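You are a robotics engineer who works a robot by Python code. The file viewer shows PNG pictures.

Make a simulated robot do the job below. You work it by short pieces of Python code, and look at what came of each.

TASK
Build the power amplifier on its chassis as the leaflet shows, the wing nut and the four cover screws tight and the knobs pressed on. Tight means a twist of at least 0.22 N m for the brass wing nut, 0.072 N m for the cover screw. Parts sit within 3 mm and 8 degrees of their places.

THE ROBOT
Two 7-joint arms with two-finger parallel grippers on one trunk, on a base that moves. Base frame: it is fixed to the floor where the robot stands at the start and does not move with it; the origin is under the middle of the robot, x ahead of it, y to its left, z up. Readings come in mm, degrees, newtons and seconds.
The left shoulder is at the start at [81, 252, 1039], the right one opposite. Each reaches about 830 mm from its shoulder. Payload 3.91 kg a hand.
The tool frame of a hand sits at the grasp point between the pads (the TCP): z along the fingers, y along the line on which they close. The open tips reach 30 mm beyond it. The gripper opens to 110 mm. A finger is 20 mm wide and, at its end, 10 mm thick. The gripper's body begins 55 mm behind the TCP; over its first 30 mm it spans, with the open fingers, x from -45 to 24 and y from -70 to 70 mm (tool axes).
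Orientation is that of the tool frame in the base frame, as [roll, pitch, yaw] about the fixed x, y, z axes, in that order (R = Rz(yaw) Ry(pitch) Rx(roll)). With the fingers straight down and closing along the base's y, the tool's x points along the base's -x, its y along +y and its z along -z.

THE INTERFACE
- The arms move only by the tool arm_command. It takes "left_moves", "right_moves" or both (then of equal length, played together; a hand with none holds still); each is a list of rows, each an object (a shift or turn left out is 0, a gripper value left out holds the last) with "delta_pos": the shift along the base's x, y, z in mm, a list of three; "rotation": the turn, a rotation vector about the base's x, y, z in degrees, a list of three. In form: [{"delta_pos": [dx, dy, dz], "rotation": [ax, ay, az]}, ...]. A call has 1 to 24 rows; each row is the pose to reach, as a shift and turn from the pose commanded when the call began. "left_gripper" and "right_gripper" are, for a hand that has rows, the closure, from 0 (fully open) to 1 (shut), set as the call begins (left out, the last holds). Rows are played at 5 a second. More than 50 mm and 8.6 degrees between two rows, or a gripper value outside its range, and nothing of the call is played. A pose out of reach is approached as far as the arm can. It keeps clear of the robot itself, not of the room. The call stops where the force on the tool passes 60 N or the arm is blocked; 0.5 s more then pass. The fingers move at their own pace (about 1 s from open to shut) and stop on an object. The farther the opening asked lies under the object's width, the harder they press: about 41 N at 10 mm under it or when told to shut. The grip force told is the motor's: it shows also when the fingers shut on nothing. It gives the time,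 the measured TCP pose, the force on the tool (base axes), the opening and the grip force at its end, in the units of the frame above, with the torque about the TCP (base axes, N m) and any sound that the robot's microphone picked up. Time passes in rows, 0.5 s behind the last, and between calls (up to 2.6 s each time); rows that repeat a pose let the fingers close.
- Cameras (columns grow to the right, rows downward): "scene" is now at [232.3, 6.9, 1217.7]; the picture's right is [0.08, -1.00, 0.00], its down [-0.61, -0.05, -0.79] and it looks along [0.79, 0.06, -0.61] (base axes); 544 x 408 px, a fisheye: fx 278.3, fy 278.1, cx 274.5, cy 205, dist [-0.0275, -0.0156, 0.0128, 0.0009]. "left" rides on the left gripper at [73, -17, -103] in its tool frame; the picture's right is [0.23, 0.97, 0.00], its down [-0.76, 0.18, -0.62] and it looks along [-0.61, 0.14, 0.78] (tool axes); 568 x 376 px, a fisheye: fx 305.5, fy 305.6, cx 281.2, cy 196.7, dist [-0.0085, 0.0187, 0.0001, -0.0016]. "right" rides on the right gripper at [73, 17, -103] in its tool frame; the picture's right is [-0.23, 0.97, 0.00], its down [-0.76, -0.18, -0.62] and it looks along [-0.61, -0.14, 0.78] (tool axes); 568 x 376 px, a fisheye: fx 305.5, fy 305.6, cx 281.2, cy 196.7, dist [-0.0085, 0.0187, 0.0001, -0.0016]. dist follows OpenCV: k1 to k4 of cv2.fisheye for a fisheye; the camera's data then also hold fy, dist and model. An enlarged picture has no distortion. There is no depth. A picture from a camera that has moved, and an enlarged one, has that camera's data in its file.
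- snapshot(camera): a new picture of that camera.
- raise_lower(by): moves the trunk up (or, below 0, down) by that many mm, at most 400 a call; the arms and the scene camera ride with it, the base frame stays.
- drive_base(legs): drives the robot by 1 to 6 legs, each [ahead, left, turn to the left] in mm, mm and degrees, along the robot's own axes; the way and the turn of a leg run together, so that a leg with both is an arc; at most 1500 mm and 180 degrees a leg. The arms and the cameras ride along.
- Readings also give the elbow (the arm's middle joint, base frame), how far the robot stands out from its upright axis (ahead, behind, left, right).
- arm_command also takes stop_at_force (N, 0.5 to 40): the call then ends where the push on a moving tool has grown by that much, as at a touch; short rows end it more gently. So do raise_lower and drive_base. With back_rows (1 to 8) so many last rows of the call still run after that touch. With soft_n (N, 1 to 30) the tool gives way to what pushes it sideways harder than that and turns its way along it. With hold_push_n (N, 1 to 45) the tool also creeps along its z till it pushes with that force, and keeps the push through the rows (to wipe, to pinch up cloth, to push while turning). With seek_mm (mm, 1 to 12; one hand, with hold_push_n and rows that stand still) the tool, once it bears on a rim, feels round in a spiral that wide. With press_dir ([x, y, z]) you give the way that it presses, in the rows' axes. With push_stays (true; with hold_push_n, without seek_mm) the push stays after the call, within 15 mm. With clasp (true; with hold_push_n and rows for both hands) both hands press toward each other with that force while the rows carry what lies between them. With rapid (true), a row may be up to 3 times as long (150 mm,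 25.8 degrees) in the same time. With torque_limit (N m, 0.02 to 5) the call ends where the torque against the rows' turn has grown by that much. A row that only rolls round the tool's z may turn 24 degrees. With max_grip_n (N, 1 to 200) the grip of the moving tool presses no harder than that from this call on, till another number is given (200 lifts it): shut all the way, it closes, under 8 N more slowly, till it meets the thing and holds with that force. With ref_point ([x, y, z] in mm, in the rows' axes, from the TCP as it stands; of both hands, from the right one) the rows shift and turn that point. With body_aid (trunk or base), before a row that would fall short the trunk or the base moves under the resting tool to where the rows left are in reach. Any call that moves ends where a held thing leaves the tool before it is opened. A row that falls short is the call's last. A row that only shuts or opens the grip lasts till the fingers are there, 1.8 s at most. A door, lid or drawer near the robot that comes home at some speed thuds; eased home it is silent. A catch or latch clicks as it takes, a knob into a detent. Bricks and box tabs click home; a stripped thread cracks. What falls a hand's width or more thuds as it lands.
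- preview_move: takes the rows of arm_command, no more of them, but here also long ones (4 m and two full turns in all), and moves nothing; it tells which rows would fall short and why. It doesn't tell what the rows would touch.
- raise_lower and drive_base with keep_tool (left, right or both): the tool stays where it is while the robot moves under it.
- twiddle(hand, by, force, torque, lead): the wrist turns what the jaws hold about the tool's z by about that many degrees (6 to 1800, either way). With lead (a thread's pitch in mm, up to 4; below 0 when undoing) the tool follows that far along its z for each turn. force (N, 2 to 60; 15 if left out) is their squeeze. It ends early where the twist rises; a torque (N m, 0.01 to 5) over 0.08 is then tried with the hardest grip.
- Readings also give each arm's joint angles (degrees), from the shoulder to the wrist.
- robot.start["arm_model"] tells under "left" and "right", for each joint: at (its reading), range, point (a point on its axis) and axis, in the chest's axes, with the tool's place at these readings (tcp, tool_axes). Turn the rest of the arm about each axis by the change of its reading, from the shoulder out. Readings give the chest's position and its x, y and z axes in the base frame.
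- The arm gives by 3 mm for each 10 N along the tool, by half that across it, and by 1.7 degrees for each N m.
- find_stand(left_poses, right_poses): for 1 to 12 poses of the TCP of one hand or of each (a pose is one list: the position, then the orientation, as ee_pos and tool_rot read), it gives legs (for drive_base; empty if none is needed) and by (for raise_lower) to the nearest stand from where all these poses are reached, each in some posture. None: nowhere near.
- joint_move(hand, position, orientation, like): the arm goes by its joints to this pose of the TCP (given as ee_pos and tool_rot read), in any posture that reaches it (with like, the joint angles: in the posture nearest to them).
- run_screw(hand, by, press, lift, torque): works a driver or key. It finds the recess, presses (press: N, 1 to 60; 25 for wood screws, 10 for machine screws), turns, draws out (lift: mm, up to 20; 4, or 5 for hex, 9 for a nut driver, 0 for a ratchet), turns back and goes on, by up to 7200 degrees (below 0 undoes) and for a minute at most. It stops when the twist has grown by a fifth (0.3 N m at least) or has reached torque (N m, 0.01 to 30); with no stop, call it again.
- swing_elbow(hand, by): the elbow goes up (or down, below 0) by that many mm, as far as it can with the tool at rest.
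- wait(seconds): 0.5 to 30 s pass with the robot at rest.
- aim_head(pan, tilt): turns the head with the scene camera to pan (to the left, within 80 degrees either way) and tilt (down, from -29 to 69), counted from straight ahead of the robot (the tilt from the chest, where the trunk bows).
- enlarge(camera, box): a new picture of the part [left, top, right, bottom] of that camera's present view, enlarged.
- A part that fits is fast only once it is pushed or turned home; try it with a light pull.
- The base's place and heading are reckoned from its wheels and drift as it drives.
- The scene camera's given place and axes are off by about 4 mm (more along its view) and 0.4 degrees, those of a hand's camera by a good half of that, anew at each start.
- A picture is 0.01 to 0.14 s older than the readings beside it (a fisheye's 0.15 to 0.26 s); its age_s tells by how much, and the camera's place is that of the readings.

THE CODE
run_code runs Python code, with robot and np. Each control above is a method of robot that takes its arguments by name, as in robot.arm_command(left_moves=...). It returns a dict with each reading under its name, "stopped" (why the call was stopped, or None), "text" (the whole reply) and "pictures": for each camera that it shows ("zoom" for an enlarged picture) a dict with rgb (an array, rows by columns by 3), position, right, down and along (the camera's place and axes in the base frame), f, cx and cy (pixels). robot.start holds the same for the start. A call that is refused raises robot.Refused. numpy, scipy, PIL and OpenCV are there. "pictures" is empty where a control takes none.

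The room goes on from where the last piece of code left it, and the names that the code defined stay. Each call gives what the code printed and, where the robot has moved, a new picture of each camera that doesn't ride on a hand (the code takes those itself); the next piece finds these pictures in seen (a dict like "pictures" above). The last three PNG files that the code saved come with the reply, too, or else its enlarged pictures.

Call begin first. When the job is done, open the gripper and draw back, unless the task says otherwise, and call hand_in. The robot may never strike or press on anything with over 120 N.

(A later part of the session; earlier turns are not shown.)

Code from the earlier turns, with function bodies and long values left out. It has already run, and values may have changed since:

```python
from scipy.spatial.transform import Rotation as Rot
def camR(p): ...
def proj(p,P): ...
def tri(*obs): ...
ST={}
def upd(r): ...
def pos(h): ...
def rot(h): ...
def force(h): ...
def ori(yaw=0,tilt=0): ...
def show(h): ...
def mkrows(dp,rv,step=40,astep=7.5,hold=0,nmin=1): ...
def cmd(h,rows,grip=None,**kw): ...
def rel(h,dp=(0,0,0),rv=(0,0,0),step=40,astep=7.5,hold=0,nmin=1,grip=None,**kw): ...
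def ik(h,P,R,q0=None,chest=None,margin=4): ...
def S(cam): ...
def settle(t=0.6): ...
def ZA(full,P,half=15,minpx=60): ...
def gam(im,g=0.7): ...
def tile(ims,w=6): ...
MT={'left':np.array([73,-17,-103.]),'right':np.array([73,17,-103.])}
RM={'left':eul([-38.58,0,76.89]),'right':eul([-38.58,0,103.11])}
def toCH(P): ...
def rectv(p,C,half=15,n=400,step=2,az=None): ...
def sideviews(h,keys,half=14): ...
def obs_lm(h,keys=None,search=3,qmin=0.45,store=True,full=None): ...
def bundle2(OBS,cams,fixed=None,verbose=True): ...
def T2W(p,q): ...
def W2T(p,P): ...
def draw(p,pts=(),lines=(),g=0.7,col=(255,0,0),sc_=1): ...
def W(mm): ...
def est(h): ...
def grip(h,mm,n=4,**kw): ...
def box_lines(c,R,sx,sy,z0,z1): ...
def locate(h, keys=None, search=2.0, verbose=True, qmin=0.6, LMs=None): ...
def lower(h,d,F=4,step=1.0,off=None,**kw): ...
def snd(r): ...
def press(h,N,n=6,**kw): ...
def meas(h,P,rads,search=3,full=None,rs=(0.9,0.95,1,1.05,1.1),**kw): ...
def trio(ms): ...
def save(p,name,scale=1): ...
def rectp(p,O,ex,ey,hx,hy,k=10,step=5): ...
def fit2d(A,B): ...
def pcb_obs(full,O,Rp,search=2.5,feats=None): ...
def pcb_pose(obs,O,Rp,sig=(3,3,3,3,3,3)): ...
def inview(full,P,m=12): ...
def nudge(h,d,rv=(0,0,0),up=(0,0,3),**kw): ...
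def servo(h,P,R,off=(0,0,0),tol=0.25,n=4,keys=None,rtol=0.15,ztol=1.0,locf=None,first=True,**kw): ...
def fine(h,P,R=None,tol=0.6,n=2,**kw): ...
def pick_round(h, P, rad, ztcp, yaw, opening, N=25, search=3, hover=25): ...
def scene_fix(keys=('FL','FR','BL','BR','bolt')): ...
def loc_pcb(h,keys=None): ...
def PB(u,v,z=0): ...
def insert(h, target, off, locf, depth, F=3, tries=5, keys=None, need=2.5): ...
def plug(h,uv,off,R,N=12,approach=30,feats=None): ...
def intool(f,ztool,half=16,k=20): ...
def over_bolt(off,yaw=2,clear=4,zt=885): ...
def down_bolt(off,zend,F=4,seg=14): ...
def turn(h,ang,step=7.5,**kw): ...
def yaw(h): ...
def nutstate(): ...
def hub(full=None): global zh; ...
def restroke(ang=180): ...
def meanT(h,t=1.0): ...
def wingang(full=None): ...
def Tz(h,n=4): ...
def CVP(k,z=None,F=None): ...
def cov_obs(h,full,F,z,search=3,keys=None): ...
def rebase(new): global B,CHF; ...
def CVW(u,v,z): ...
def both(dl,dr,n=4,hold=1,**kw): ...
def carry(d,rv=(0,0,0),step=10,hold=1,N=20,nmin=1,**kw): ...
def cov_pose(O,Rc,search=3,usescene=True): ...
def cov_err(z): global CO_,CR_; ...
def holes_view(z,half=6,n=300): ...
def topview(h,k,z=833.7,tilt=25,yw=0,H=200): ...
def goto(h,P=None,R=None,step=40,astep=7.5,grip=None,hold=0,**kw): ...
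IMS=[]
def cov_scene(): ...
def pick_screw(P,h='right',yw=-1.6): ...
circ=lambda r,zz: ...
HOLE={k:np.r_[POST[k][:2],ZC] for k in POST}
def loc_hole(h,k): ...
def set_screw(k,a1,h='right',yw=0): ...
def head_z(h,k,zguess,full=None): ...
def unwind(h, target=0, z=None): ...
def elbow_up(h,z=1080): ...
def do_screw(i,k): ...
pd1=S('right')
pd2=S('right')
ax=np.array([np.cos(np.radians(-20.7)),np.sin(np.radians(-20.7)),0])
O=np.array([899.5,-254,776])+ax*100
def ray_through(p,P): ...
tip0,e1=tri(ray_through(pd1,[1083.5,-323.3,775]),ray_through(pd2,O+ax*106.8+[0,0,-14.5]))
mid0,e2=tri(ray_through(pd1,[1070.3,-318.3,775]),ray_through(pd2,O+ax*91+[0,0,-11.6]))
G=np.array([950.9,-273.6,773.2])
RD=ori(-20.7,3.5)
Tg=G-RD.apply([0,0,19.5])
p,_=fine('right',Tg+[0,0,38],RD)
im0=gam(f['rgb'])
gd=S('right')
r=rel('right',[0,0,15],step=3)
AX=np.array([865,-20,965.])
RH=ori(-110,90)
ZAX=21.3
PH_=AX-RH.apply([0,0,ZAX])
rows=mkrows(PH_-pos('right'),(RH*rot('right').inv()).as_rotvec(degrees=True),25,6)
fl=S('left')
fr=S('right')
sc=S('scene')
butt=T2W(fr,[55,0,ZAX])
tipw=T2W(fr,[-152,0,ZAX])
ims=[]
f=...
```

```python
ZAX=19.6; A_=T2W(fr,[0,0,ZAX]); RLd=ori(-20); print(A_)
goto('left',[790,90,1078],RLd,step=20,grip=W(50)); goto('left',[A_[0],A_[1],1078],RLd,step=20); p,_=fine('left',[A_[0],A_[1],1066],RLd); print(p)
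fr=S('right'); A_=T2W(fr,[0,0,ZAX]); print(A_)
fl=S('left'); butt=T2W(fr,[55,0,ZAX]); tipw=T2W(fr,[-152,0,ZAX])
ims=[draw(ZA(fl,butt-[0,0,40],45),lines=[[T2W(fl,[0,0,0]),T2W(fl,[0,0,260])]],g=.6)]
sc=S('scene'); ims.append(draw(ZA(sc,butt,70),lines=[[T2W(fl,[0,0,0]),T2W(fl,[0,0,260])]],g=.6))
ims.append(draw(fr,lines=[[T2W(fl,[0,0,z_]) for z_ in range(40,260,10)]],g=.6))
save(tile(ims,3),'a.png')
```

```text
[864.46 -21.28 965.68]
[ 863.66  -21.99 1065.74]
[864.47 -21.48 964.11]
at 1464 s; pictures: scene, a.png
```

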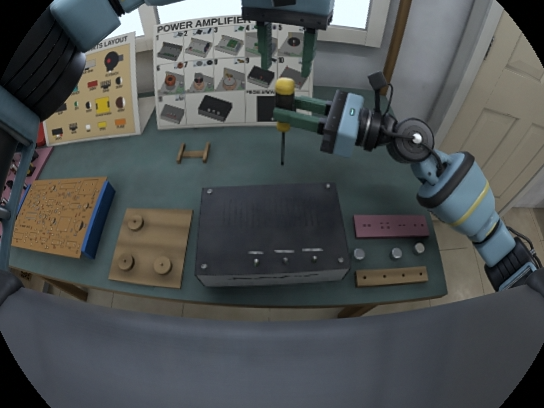

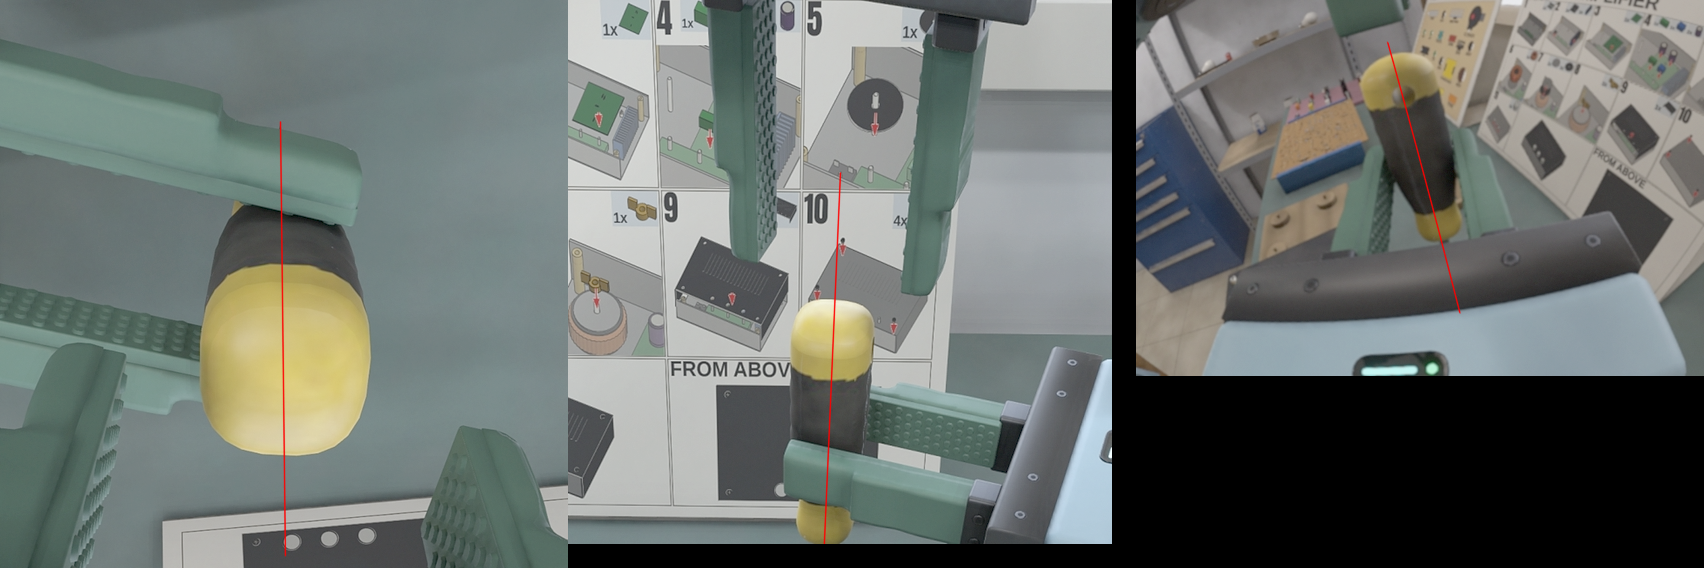

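```python
r=rel('left',[0.4,0.4,-78],step=4,hold=1,stop_at_force=4); print(r['stopped']); settle(); show('left')
def axis_views():
    fl=S('left'); fr=S('right'); sc=S('scene'); L=[[T2W(fl,[0,0,z_]) for z_ in range(-30,200,10)]]
    print('right axis in left tool',W2T(fl,T2W(fr,[0,0,ZAX])),W2T(fl,T2W(fr,[-152,0,ZAX])))
    return [draw(ZA(fl,T2W(fl,[0,0,60]),60),lines=L,g=.6),draw(ZA(sc,T2W(fl,[0,0,70]),105),lines=L,g=.6),draw(ZA(fr,T2W(fl,[0,0,15]),45),lines=L,g=.6)]
save(tile(axis_views(),3),'a.png',1.15)
```

```text
None
left pos [864.3 -22.1 987.6] rot [179.8, -0.2, 159.7] F [ 0.6  0.4 -0.3] T [0.01, 0.02, 0.04] w 49.5 g 0.1 J [131.5, 3.2, -91.1, 66.5, -79.8, 94.1, -136.6] stop: None
right axis in left tool [-0.23  1.18 23.02] [ -0.63   0.72 175.02]
at 1469 s; pictures: scene, a.png
```

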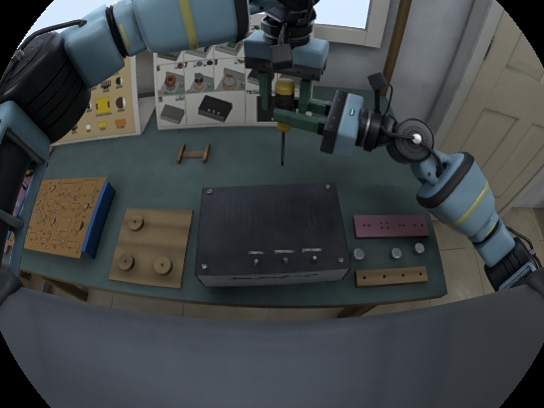

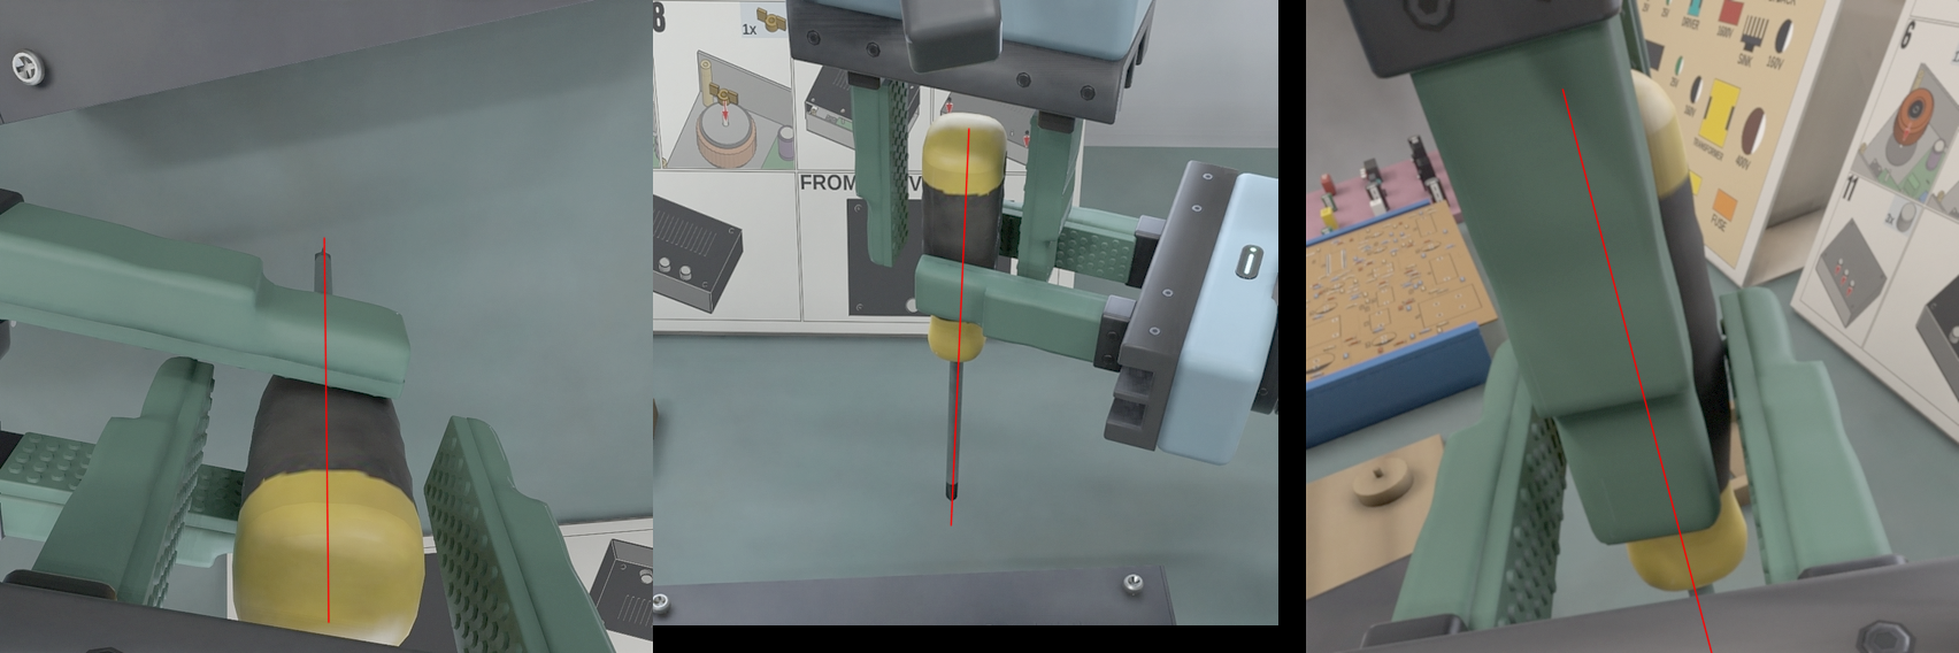

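```python
grip('left',0,n=7,max_grip_n=200); show('left'); show('right')
assert 28<ST['left_width']<36 and ST['left_gripper_force']>30
settle(); HO_L=est('left'); HO_R=est('right')
grip('right',50,n=5); r=rel('right',RH.apply([0,0,-60]),step=6,stop_at_force=5); print(r['stopped']); settle(); show('left'); show('right')
fl=S('left'); fr=S('right'); sc=S('scene'); L=[[T2W(fl,[0,0,z_]) for z_ in range(-30,200,10)]]
Tp=T2W(fl,[0,0,174])
ims=[draw(ZA(f,Tp-[0,0,10],22),lines=L,pts=[Tp],g=.6) for f in(fl,sc)]+[draw(fr,lines=L,g=.6)]
save(tile(ims,3),'a.png',1.15)
```

```text
left pos [864.4 -22.2 987.6] rot [179.8, -0.2, 159.7] F [ 0.  -0.6 -0.1] T [-0.01, 0.02, -0.01] w 28.8 g 40.9 J [131.5, 3.2, -91.1, 66.5, -79.8, 94.1, -136.6] stop: None
right pos [857.4 -39.4 963.5] rot [83.2, -90.0, 166.8] F [ 0.8  1.1 -1.2] T [-0.02, -0.01, 0.01] w 32.3 g 41.0 J [72.8, 35.4, -47.2, 104.7, -72.1, 26.7, -49.6] stop: None
None
left pos [864.5 -22.  987.1] rot [179.8, -0.2, 159.7] F [ 0.4 -0.7  0.9] T [0.0, 0.03, 0.02] w 28.8 g 41.3 J [131.5, 3.2, -91.2, 66.5, -79.9, 94.0, -136.6] stop: None
right pos [836.2 -96.6 966.3] rot [-99.4, -89.9, -11.0] F [ 1.3 -0.3  0.1] T [-0.02, -0.01, -0.01] w 50.4 g 0.1 J [66.0, 42.9, -39.7, 110.1, -65.4, 30.0, -54.3] stop: None
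at 1476 s; pictures: scene, a.png
```

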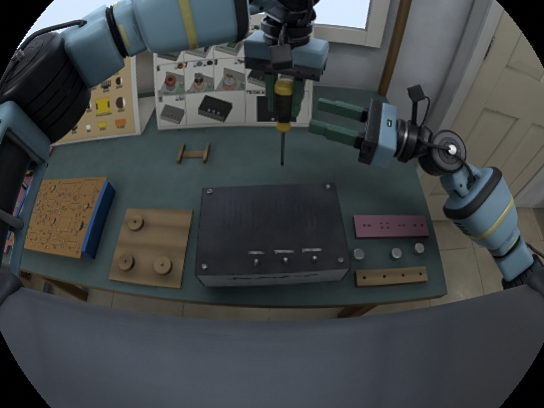

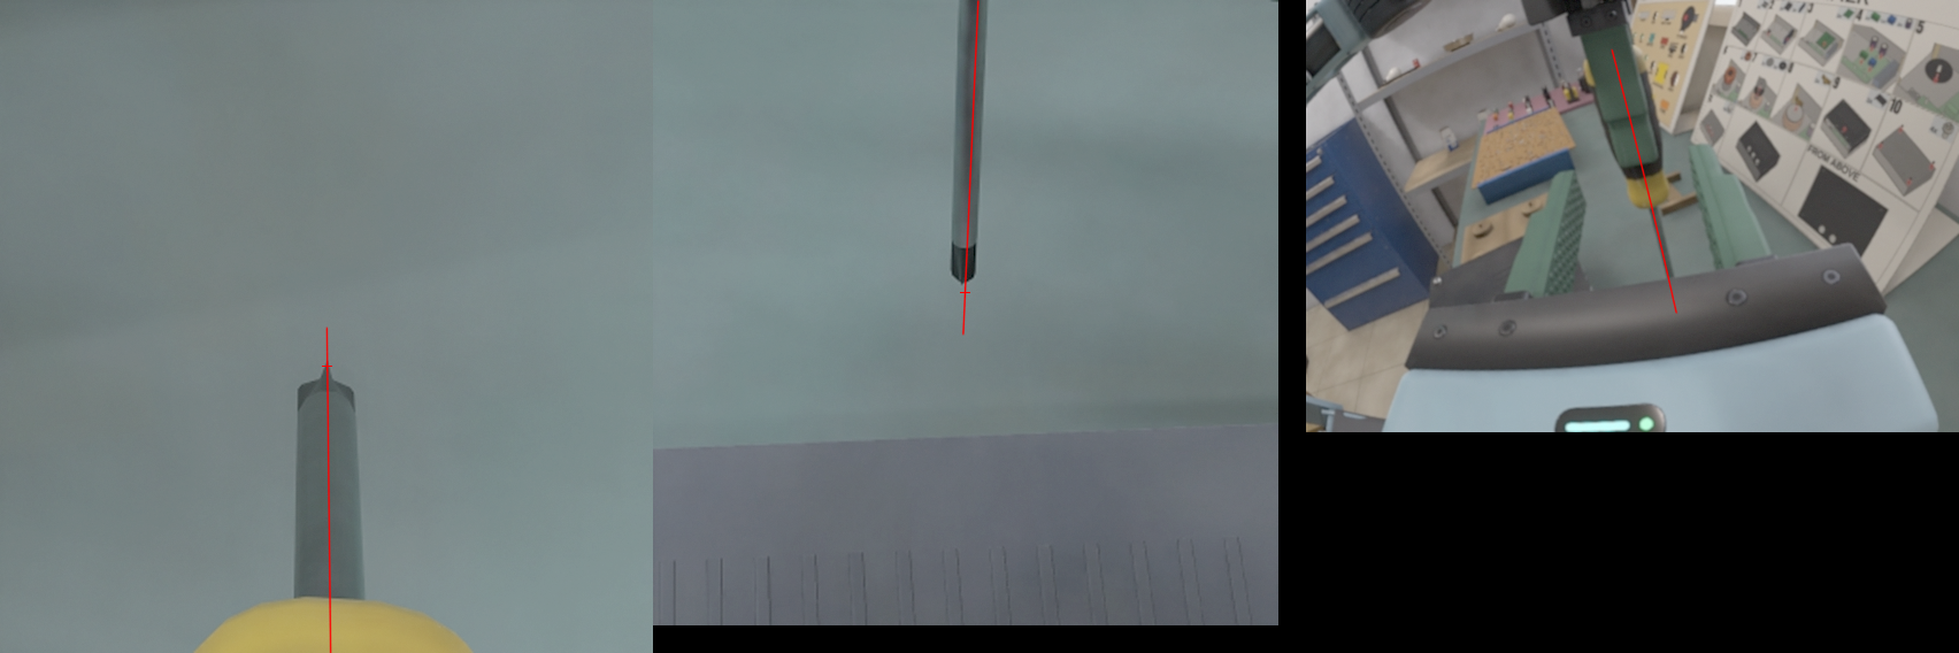

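```python
rel('left',[0,0,72],step=15); settle(); fl=S('left'); fr=S('right'); sc=S('scene'); Tp=T2W(fl,[0,0,170]); ims=[]
ims.append(rectp(ZA(fr,Tp,14),Tp,fl['trot'].apply([1,0,0]),fl['trot'].apply([0,0,1]),10,15,22,2))
ims.append(rectp(ZA(sc,Tp,14),Tp,fl['trot'].apply([0,1,0]),fl['trot'].apply([0,0,1]),10,15,22,2))
ims.append(rectp(ZA(fl,Tp,14),Tp,fl['trot'].apply([0,1,0]),fl['trot'].apply([0,0,1]),10,15,22,2))
save(tile(ims,3),'a.png',1.2); print(W2T(fl,fr['position']),W2T(fl,sc['position']))
```

```text
[ -17.4  -187.19   12.9 ] [ 351.14 -107.94 -185.26]
at 1478 s; pictures: scene, a.png
```

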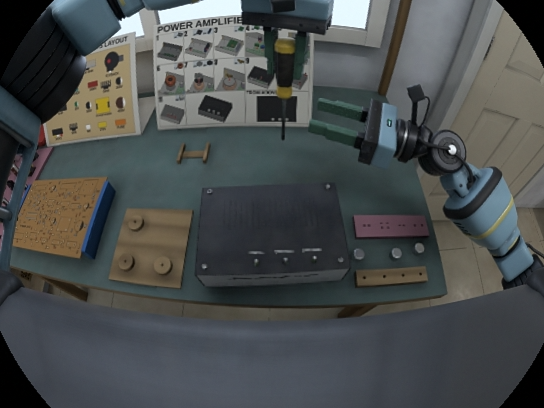

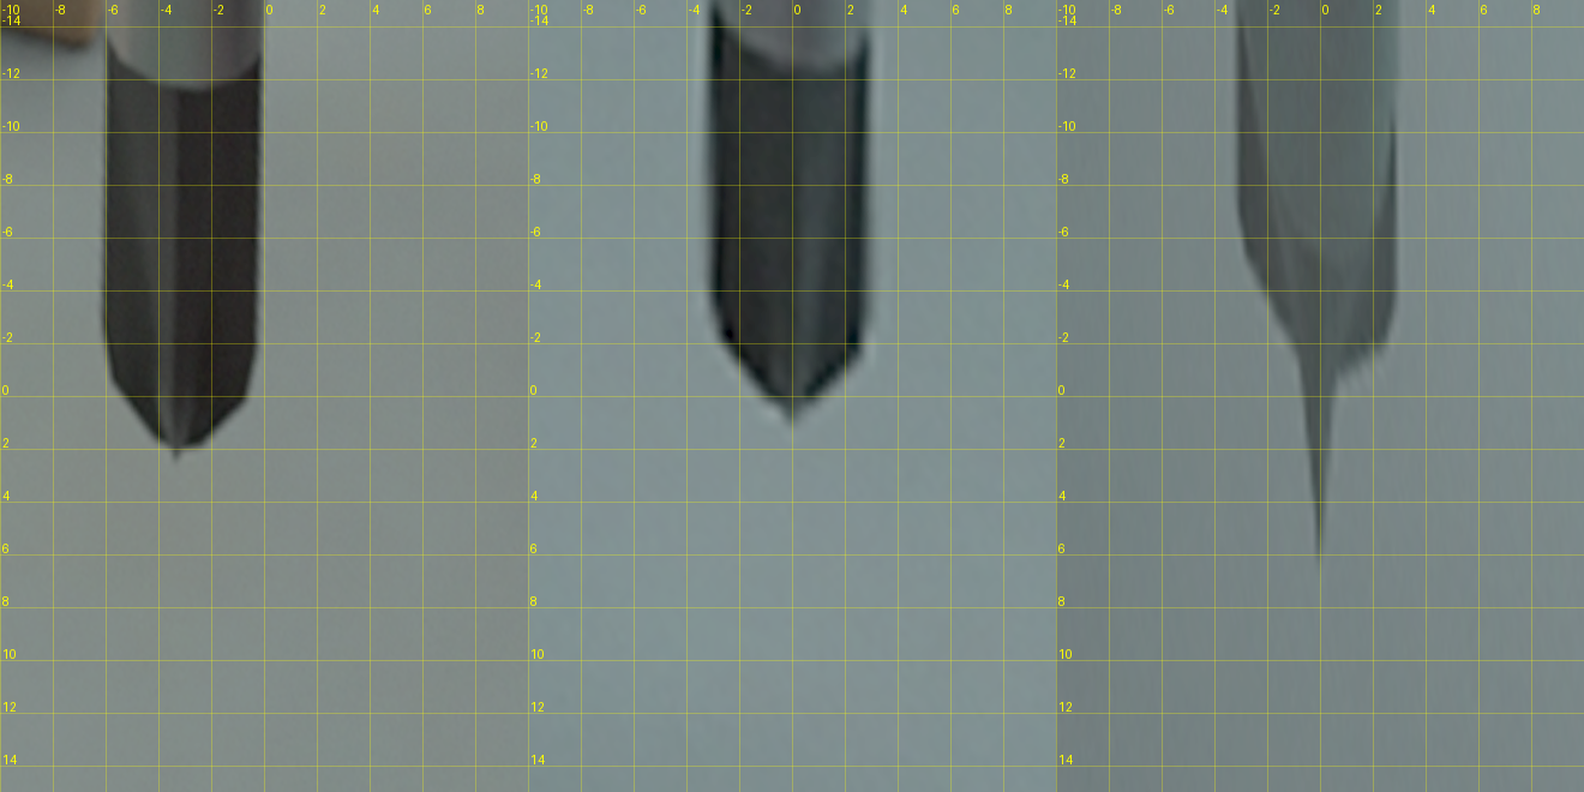

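```python
raw=robot.snapshot(camera='right')['pictures']['right']; Rc=Rot.from_matrix(camR(raw)); print((Rc*(rot('right')*RM['right']).inv()).as_rotvec(degrees=True),raw['position']-(pos('right')+rot('right').apply(MT['right'])))
raw=robot.snapshot(camera='left')['pictures']['left']; Rc=Rot.from_matrix(camR(raw)); print((Rc*(rot('left')*RM['left']).inv()).as_rotvec(degrees=True),raw['position']-(pos('left')+rot('left').apply(MT['left'])))
w=ST['left_width']/2; ex=fl['trot'].apply([1,0,0]); ez=fl['trot'].apply([0,0,1])
O1=T2W(fl,[0,-w-10,15]); O2=T2W(fl,[0,0,70]); O3=T2W(fl,[0,0,120])
save(tile([rectp(ZA(fr,O1,25),O1,ex,ez,20,25,12,2),rectp(ZA(fr,O2,25),O2,ex,ez,20,25,12,2),rectp(ZA(fr,O3,25),O3,ex,ez,20,25,12,2)],3),'a.png',1.2)
```

```text
[ 0.03 -0.05 -0.22] [ 2.01  0.83 -0.3 ]
[-0.14 -0.06  0.  ] [-1.25  0.08 -0.89]
at 1478 s; pictures: a.png
```

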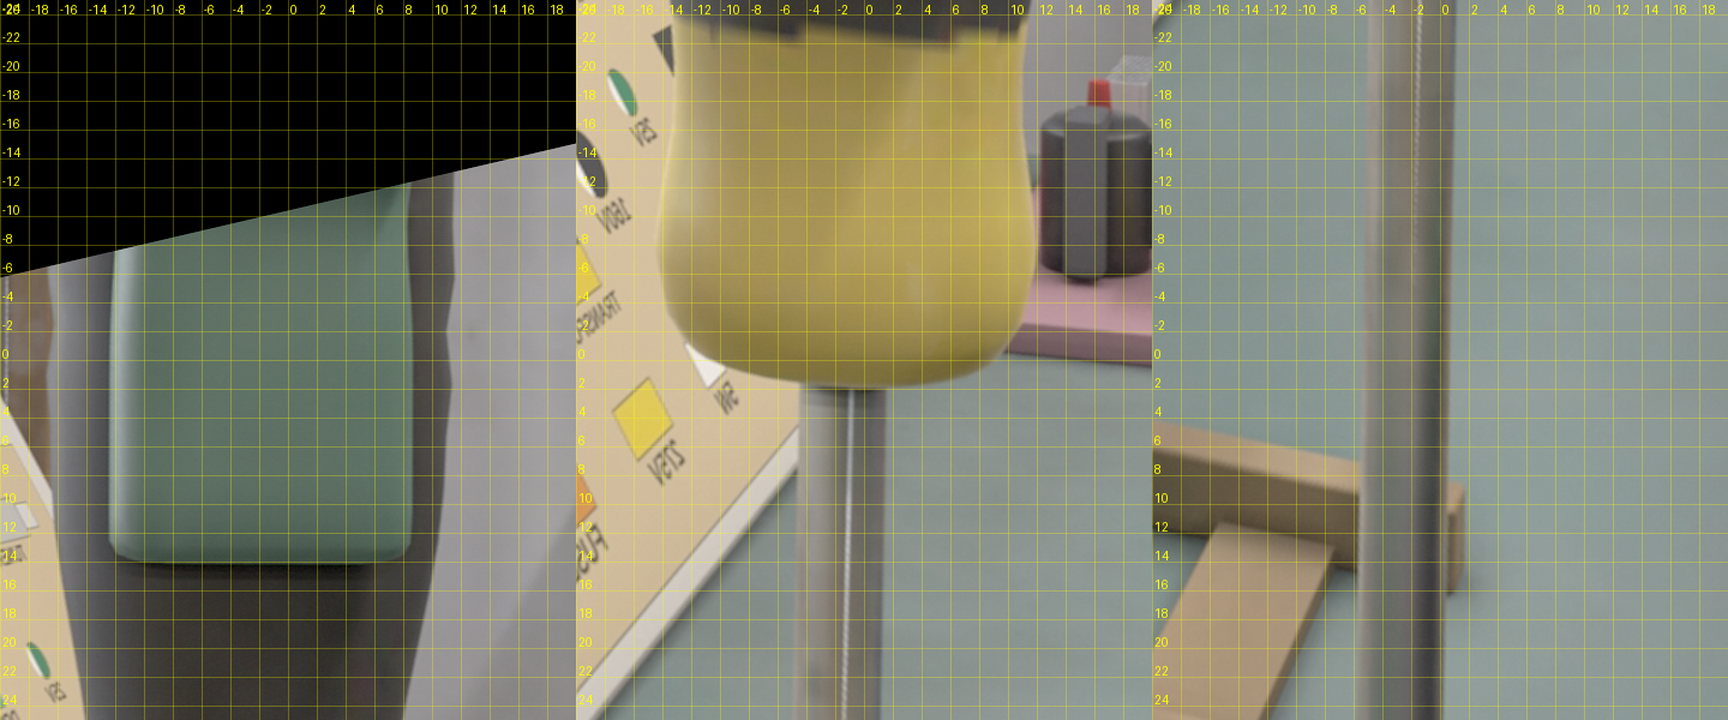

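```python
TIP=np.array([-0.9,0,171.7])
goto('right',[810,-200,1000],RH,step=20); goto('right',[790,-290,1000],ori(-100,10),step=20,astep=6); goto('right',[760,-360,980],ori(0)); elbow_up('right'); show('right')
HZ={'FR':840.1,'BR':840.0,'BL':840.2,'FL':840.0}
def loc_head(h,k):
    settle(0.5); full=S(h); P=np.r_[HOLE[k][:2],HZ[k]]; m=meas(h,P,3.63,2.5,full=full,rs=(.98,1,1.02)); t=P-m['X']
    print('  head q %.2f'%m['q'],t[:2])
    if m['q']<0.3: t=t*0
    return full['tcp']+t,full['trot'],t,full
def over_screw(k,yw=20,gap=6):
    IMS.clear(); R=ori(yw); T=np.r_[HOLE[k][:2],HZ[k]+gap]; Tcp=T-R.apply(TIP)
    goto('left',[pos('left')[0],pos('left')[1],max(1045,pos('left')[2])],step=15); goto('left',[Tcp[0],Tcp[1],1045],R,step=25); goto('left',Tcp+[0,0,10],R,step=6,stop_at_force=5)
    servo('left',T+[0,0,10],R,TIP,locf=loc_head,keys=k,rtol=0.45,tol=0.6,n=3)
    rel('left',[0,0,-10],step=2,hold=1,stop_at_force=4); settle()
    return look_tip(k)
def look_tip(k):
    fl=S('left'); sc=S('scene'); P=np.r_[HOLE[k][:2],HZ[k]]; print('tip',T2W(fl,TIP)-P,ST['left_tool_rot'],ST['left_joint angles'])
    return [draw(ZA(f,P+[0,0,4],12,40),g=.6) for f in(fl,sc)]+[rectv(ZA(sc,P+[0,0,4],12,40),P+[0,0,4],12,544,2)]
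ims=over_screw('BL'); save(tile(ims,3),'a.png',1.1)
```

```text
right pos [ 762.3 -359.2  979.6] rot [-180.0, 0.0, -179.6] F [-0.1 -0.2 -0.2] T [0.0, 0.05, 0.01] w 50.4 g 0.2 J [110.7, 65.2, -62.9, 111.3, -87.3, 108.2, -135.0] stop: None
  head q 1.00 [-0.2  -0.62]
  err [-1.16 -0.77 -1.  ] [-0.02 -0.21  0.15]
  head q 0.94 [ 1.58 -0.14]
  err [ 0.66 -0.53  0.36] [ 0.01 -0.21  0.19]
  head q 0.95 [ 0.66 -0.76]
  err [-0.33 -0.26 -0.56] [ 0.02 -0.23  0.18]
tip [-0.08  1.09  6.45] [179.9, -0.2, -160.2] [138.7, 30.6, -92.0, 101.6, -73.2, 93.9, -88.7]
at 1496 s; pictures: scene, a.png
```

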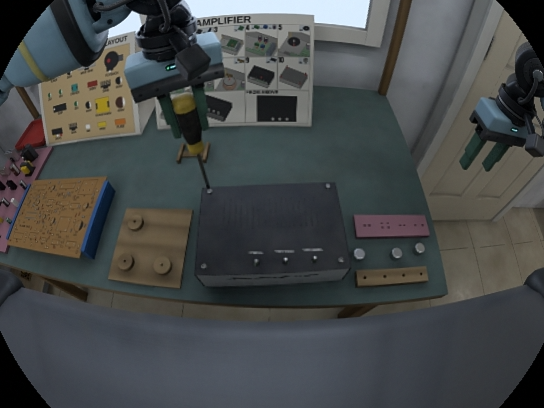

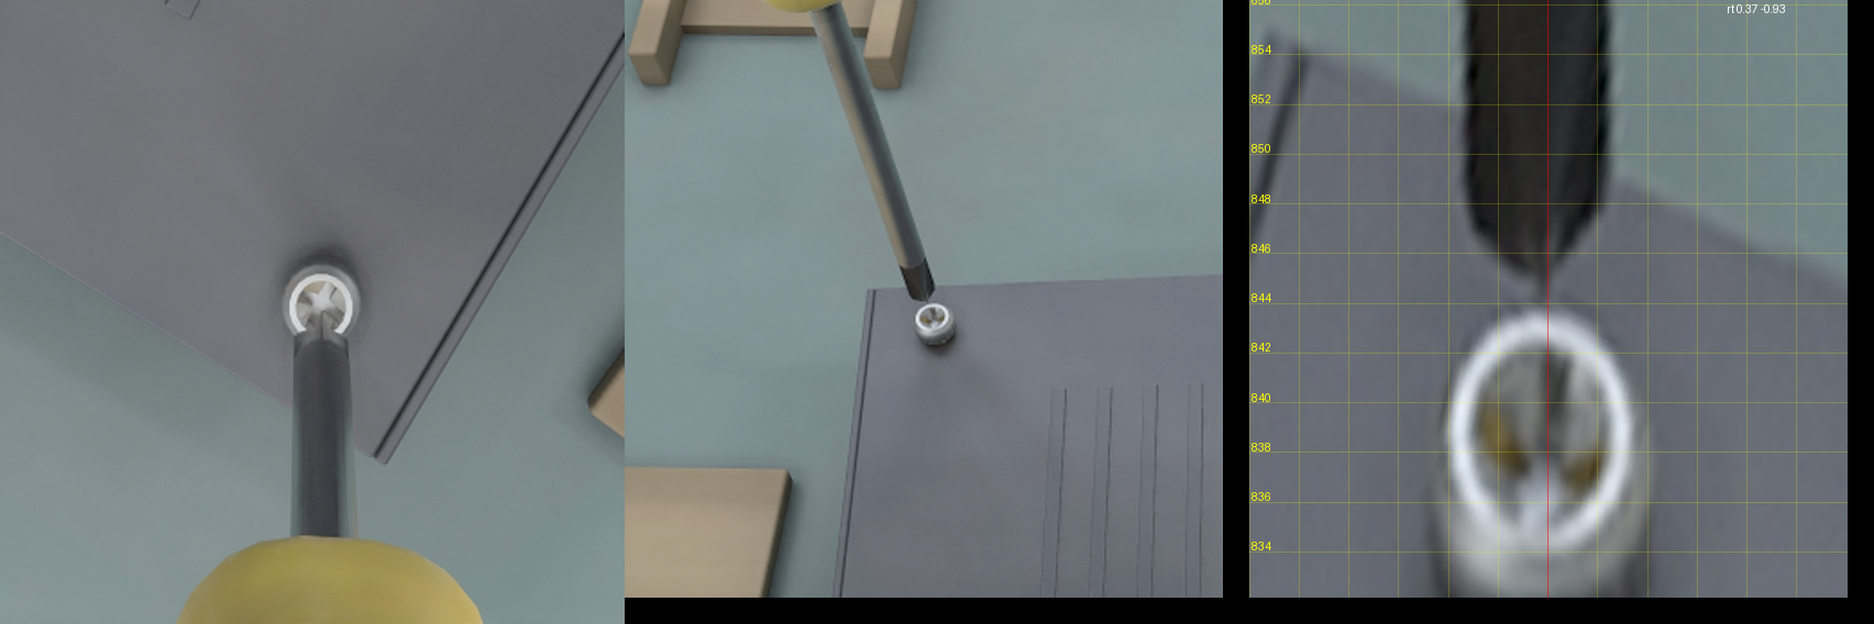

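```python
r=upd(robot.run_screw(hand='left',by=1800,press=10,lift=4,torque=0.11)); print(r['text'])
settle(); ims=look_tip('BL'); save(tile(ims,3),'a.png',1.1)
```

```text
clock: 1553.3
left_ee_pos: [787.2, 114.0, 1013.0]
left_tool_rot: [-179.9, -0.5, 165.0]
left_contact_force: [-0.4, -0.1, -1.2]
left_ft_torque: [0.0, 0.02, -0.05]
left_width: 28.8
left_gripper_force: 40.6
left_joint angles: [127.9, 30.2, -79.3, 101.8, -80.2, 102.7, -121.5]
left_elbow: [675.4, 391.2, 1133.1]
right_ee_pos: [762.3, -359.2, 979.6]
right_tool_rot: [180.0, 0.2, -179.9]
right_contact_force: [0.4, 0.2, 1.0]
right_ft_torque: [0.03, 0.01, -0.01]
right_width: 50.4
right_gripper_force: 0.1
right_joint angles: [112.7, 65.7, -65.7, 111.3, -86.8, 107.0, -134.9]
right_elbow: [533.8, -546.1, 1078.3]
trunk travel left (down, up): [-351.0, 163.0]
robot x, y, heading: [302.1, -0.1, -0.1]
stands out: [534.0, 306.0, 461.0, 619.0]
chest position: [356.3, 1.0, 1098.3]
chest axes: [[0.8605, -0.0034, -0.5094], [0.0039, 1.0, 0.0], [0.5094, -0.002, 0.8605]]
head pan, tilt: [0.0, 58.0]
stops so far: 2, the hardest at 72 N
turned: 758.0
tip [-0.31  0.55  1.18] [-179.9, -0.5, 165.0] [127.9, 30.2, -79.3, 101.8, -80.2, 102.7, -121.5]
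at 1554 s; pictures: scene, a.png
```

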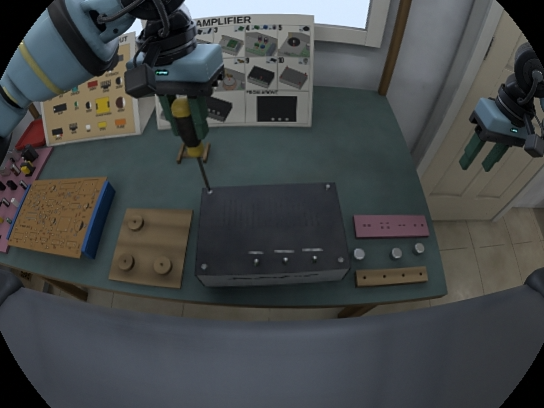

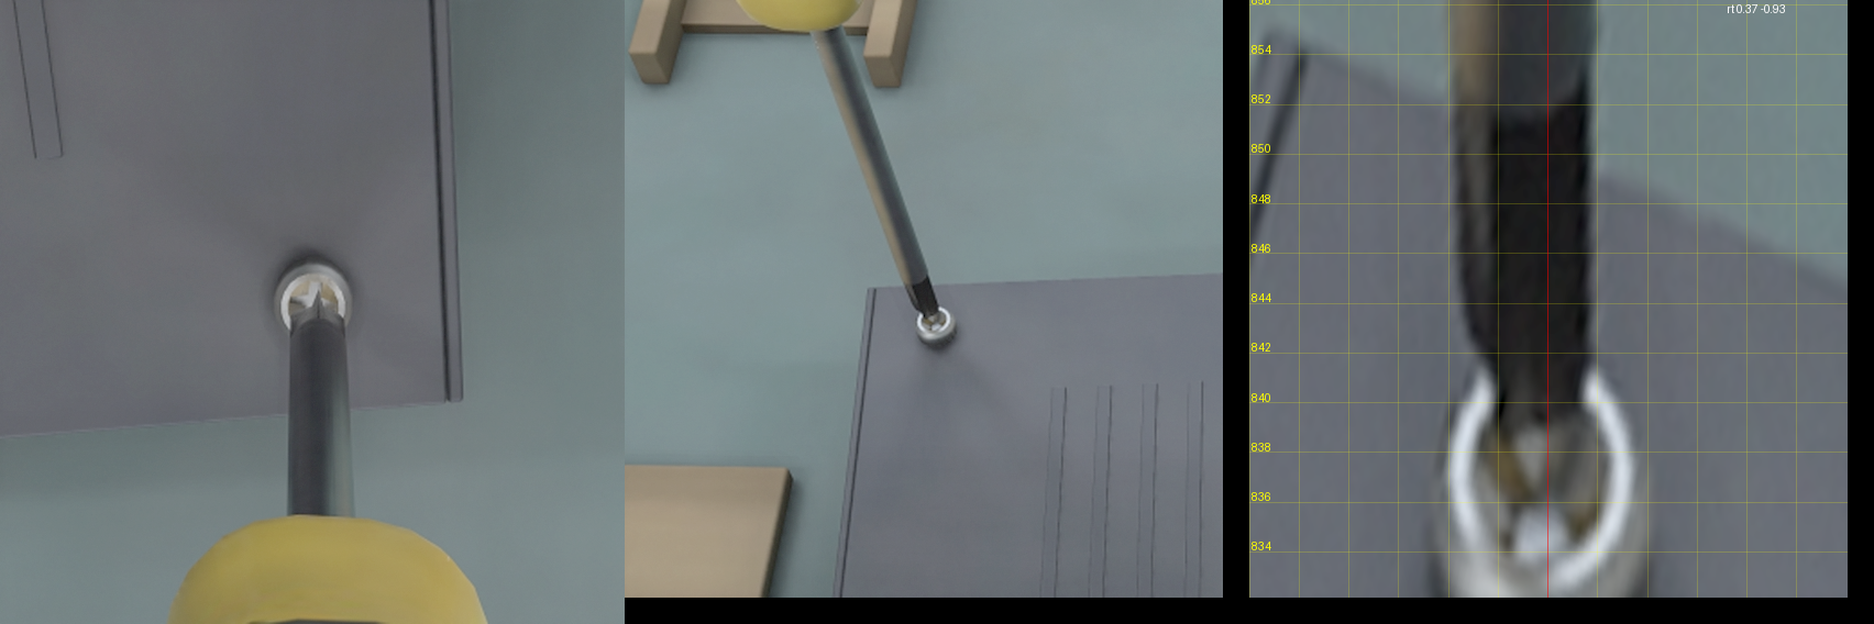

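```python
HZ['BL']=838.5
rel('left',[0,0,3],hold=1)
r=upd(robot.run_screw(hand='left',by=1800,press=10,lift=4,torque=0.11)); print(snd(r),r['stopped'],ST['left_ft_torque'],force('left'))
settle(); ims=look_tip('BL'); save(tile(ims,3),'a.png',1.1)
```

```text
['stops so far: 2, the hardest at 72 N', 'turned: 4.0', 'stopped: the twist has grown'] the twist has grown [-0.02, -0.03, -0.01] [ 0.  -0.2  0.3]
tip [ 0.01  0.55 -2.56] [179.4, -0.3, -87.1] [134.7, 30.8, -88.7, 101.5, -75.7, 95.6, -15.3]
at 1577 s; pictures: scene, a.png
```

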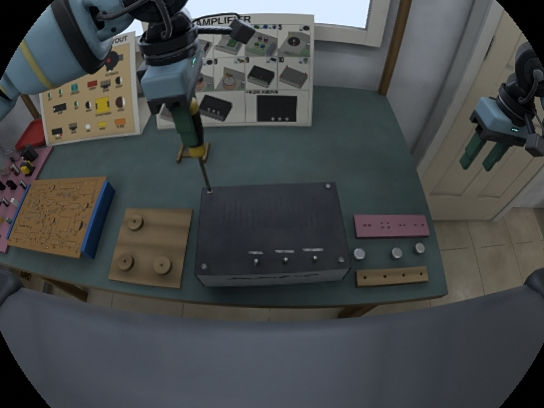

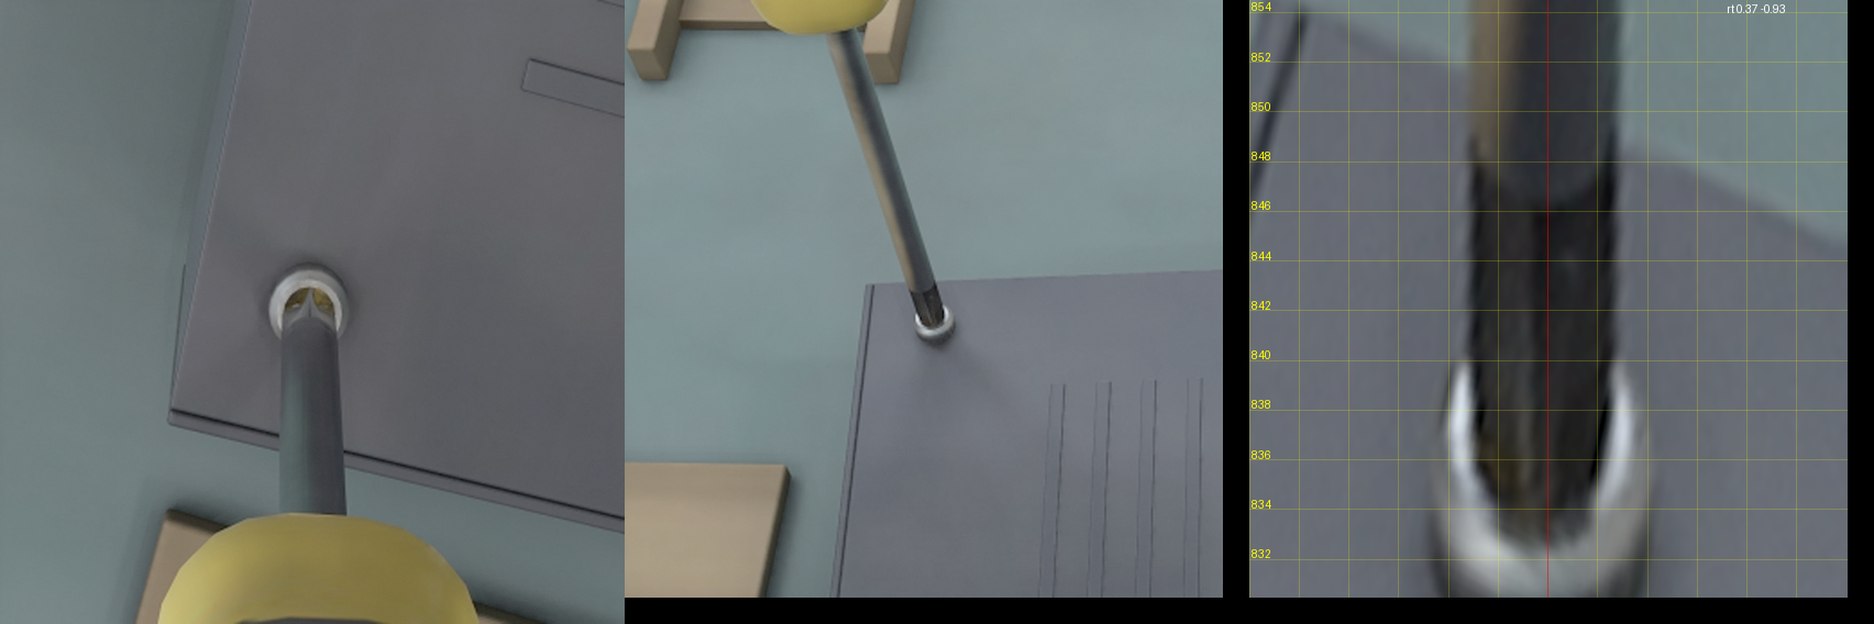

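```python
show('left'); show('right')
print(HZ,HOLE,TIP)
```

```text
left pos [ 788.7  113.6 1007.9] rot [179.4, -0.3, -87.1] F [-0.3  0.7  0.6] T [0.07, -0.03, -0.02] w 28.8 g 40.5 J [134.7, 30.8, -88.7, 101.5, -75.7, 95.6, -15.3] stop: None
right pos [ 762.2 -359.2  979.6] rot [180.0, 0.2, -179.9] F [-0.1 -0.3 -0.3] T [-0.02, -0.01, 0.02] w 50.4 g 0.1 J [113.0, 65.7, -65.6, 111.3, -86.7, 107.2, -134.9] stop: None
{'FR': 840.1, 'BR': 840.0, 'BL': 838.5, 'FL': 840.0} {'FL': array([642.99, 106.96, 833.7 ]), 'FR': array([ 651.79, -108.97,  833.7 ]), 'BL': array([787.02, 112.84, 833.7 ]), 'BR': array([ 795.6 , -103.03,  833.7 ])} [ -0.9   0.  171.7]
at 1577 s; pictures: none, as the robot has not moved
```

```python
IMS.clear()
t0=Tz('left',6); print('T0',t0,pos('left'))
r=press('left',12,n=8,push_stays=True)
print('T pressed',Tz('left',6),pos('left'),force('left'))
ims=look_tip('BL')
for i in range(4):
    r=cmd('left',[{'rotation':[0,0,-1.5]},{'rotation':[0,0,-3]},{'rotation':[0,0,-3]}],hold_push_n=12,push_stays=True)
    t=Tz('left',5); print(i,'yaw',yaw('left'),'T',t,pos('left'),force('left'),r['stopped'],snd(r))
    if t-t0>0.10: break
ims+=look_tip('BL')
save(tile(ims,3),'a.png')
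```

```text
T0 -0.002 [ 788.7  113.6 1007.9]
press [ 788.5  113.2 1007.9] [-0.6  0.5 11.7] [0.17, 0.15, 0.02] ['stops so far: 2, the hardest at 72 N']
T pressed 0.007 [ 788.5  113.3 1007.9] [-0.2  0.8 10.1]
tip [-0.14  0.31 -2.54] [179.4, -0.3, -87.1] [134.6, 30.7, -88.6, 101.4, -75.9, 95.7, -15.3]
0 yaw 89.59994133782195 T 0.05 [ 788.9  112.8 1008.3] [-0.6  0.6 11.5] None ['stops so far: 2, the hardest at 72 N']
1 yaw 86.9000398249189 T 0.052 [ 789.   112.7 1008.4] [-0.6  0.8 11.2] None ['stops so far: 2, the hardest at 72 N']
2 yaw 83.89958975465738 T 0.044 [ 788.5  112.6 1007.6] [-0.7  0.8 11.9] None ['stops so far: 2, the hardest at 72 N']
3 yaw 81.29966686795707 T 0.062 [ 786.2  111.4 1008.4] [-0.6  0.9 11.8] None ['stops so far: 2, the hardest at 72 N']
tip [-1.75 -0.07 -1.97] [179.5, -0.1, -98.7] [133.8, 30.4, -87.6, 101.5, -76.6, 96.7, -26.5]
at 1599 s; pictures: scene, a.png
```

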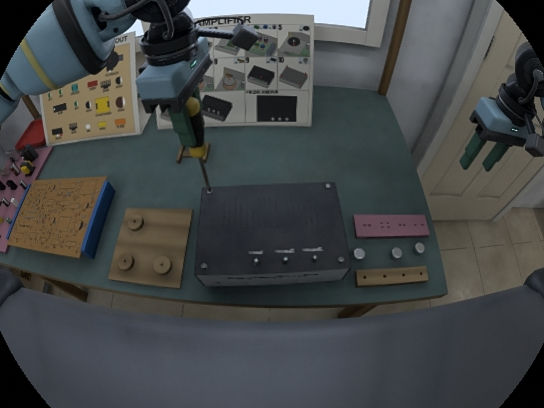

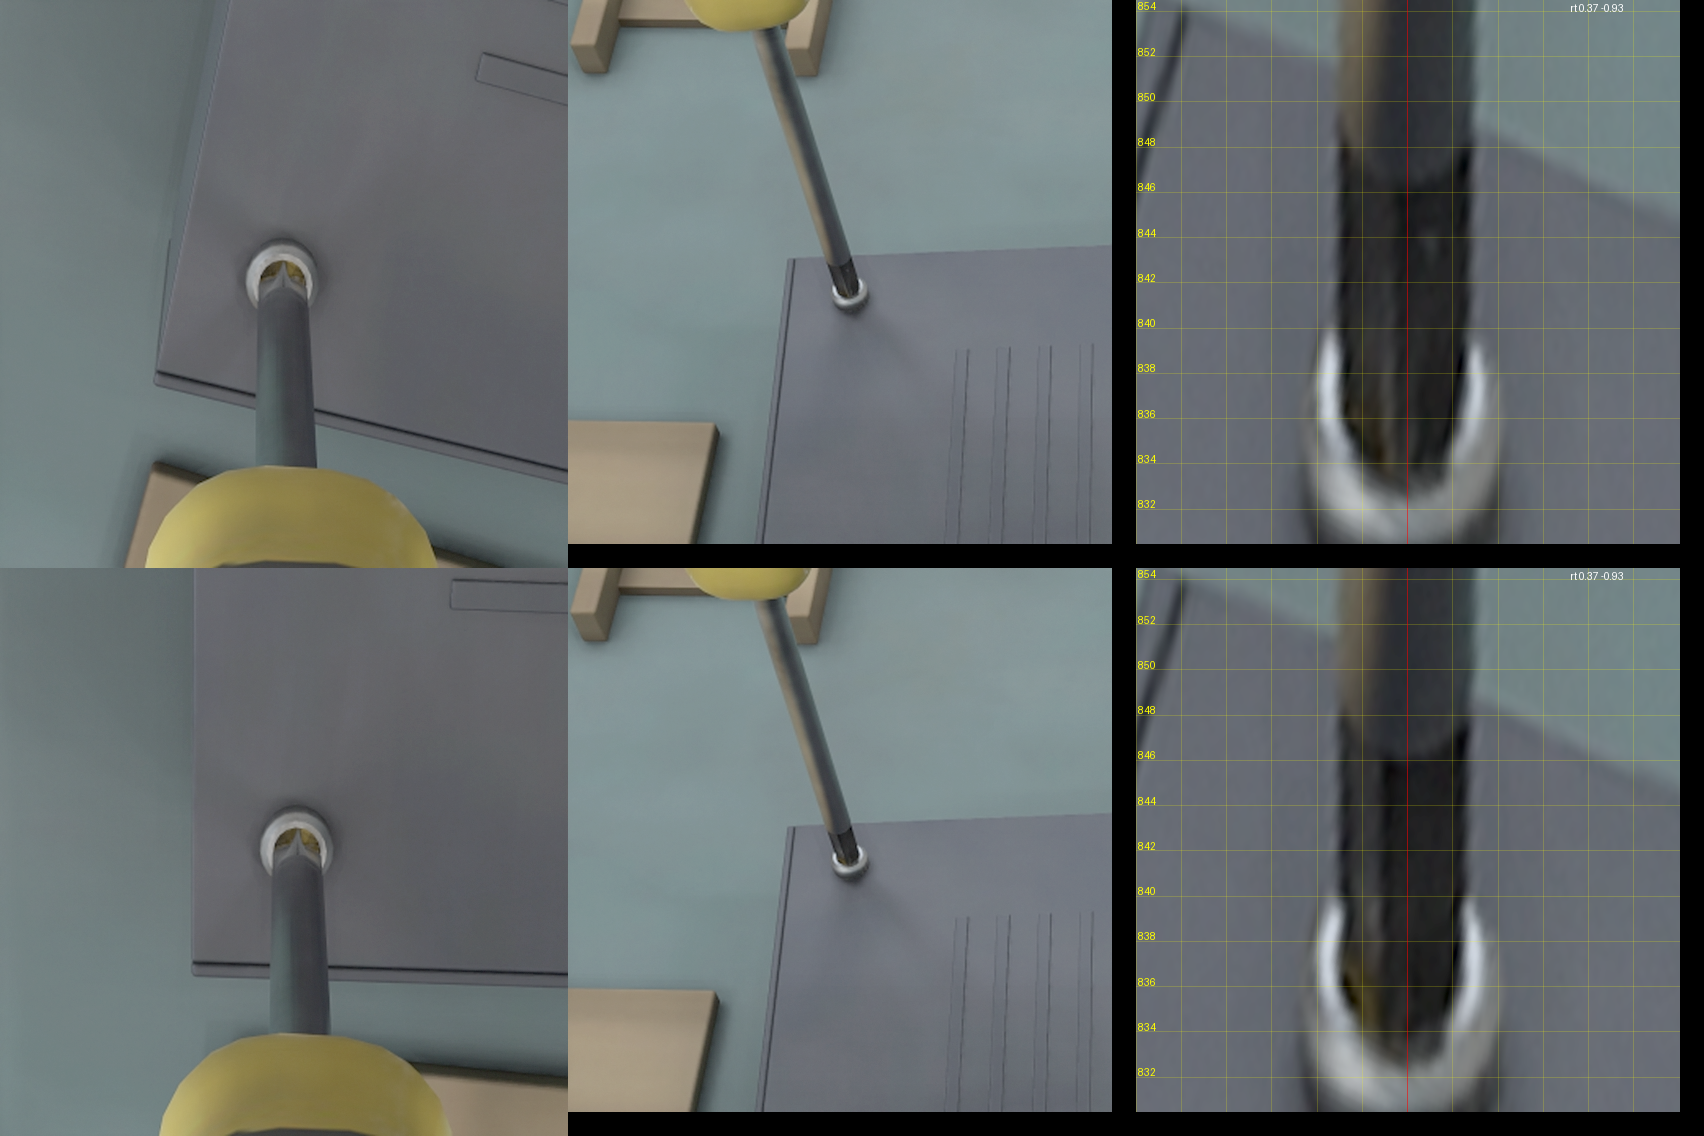

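```python
print([j['range'] for j in robot.start['arm_model']['left']['joints']] if 'joints' in robot.start['arm_model']['left'] else robot.start['arm_model']['left'].keys())
LOG=[]
for i in range(8):
    r=cmd('left',[{'rotation':[0,0,-2.5*j]} for j in (1,2,3,4,4)],hold_push_n=12,push_stays=True)
    t=Tz('left',4); print(i,'yaw %.1f'%yaw('left'),'T',t,pos('left'),force('left'),'J7',ST['left_joint angles'][6],r['stopped'],snd(r)[1:])
    LOG.append((yaw('left'),t))
    if t>0.105: break
ims=look_tip('BL')
save(tile(ims,3),'a.png')
```

```text
dict_keys(['at', 'range', 'point', 'axis', 'slides', 'tcp', 'tool_axes'])
0 yaw 71.0 T 0.06 [ 787.4  112.6 1009. ] [-0.9  0.1 12.8] J7 -36.7 None []
1 yaw 60.8 T 0.1 [ 788.7  111.8 1008.3] [-1.3  1.  11.4] J7 -47.1 None []
2 yaw 51.0 T 0.072 [ 788.8  111.9 1008.3] [-0.7  0.  10.8] J7 -56.8 None []
3 yaw 41.0 T 0.082 [ 788.5  111.3 1008.3] [-1.  -1.4 11. ] J7 -66.5 None []
4 yaw 31.2 T 0.082 [ 787.9  112.1 1007.2] [-0.9 -1.  11.8] J7 -76.1 None []
5 yaw 21.0 T 0.072 [ 787.4  112.  1007.2] [-1.3 -0.9 12. ] J7 -85.9 None []
6 yaw 11.0 T 0.168 [ 789.7  110.9 1008.1] [-1.5 -1.1 11.8] J7 -95.9 None []
tip [ 0.05 -0.09 -1.95] [179.6, -0.8, -169.0] [129.1, 29.7, -81.7, 101.0, -79.5, 101.4, -95.9]
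at 1623 s; pictures: scene, a.png
```

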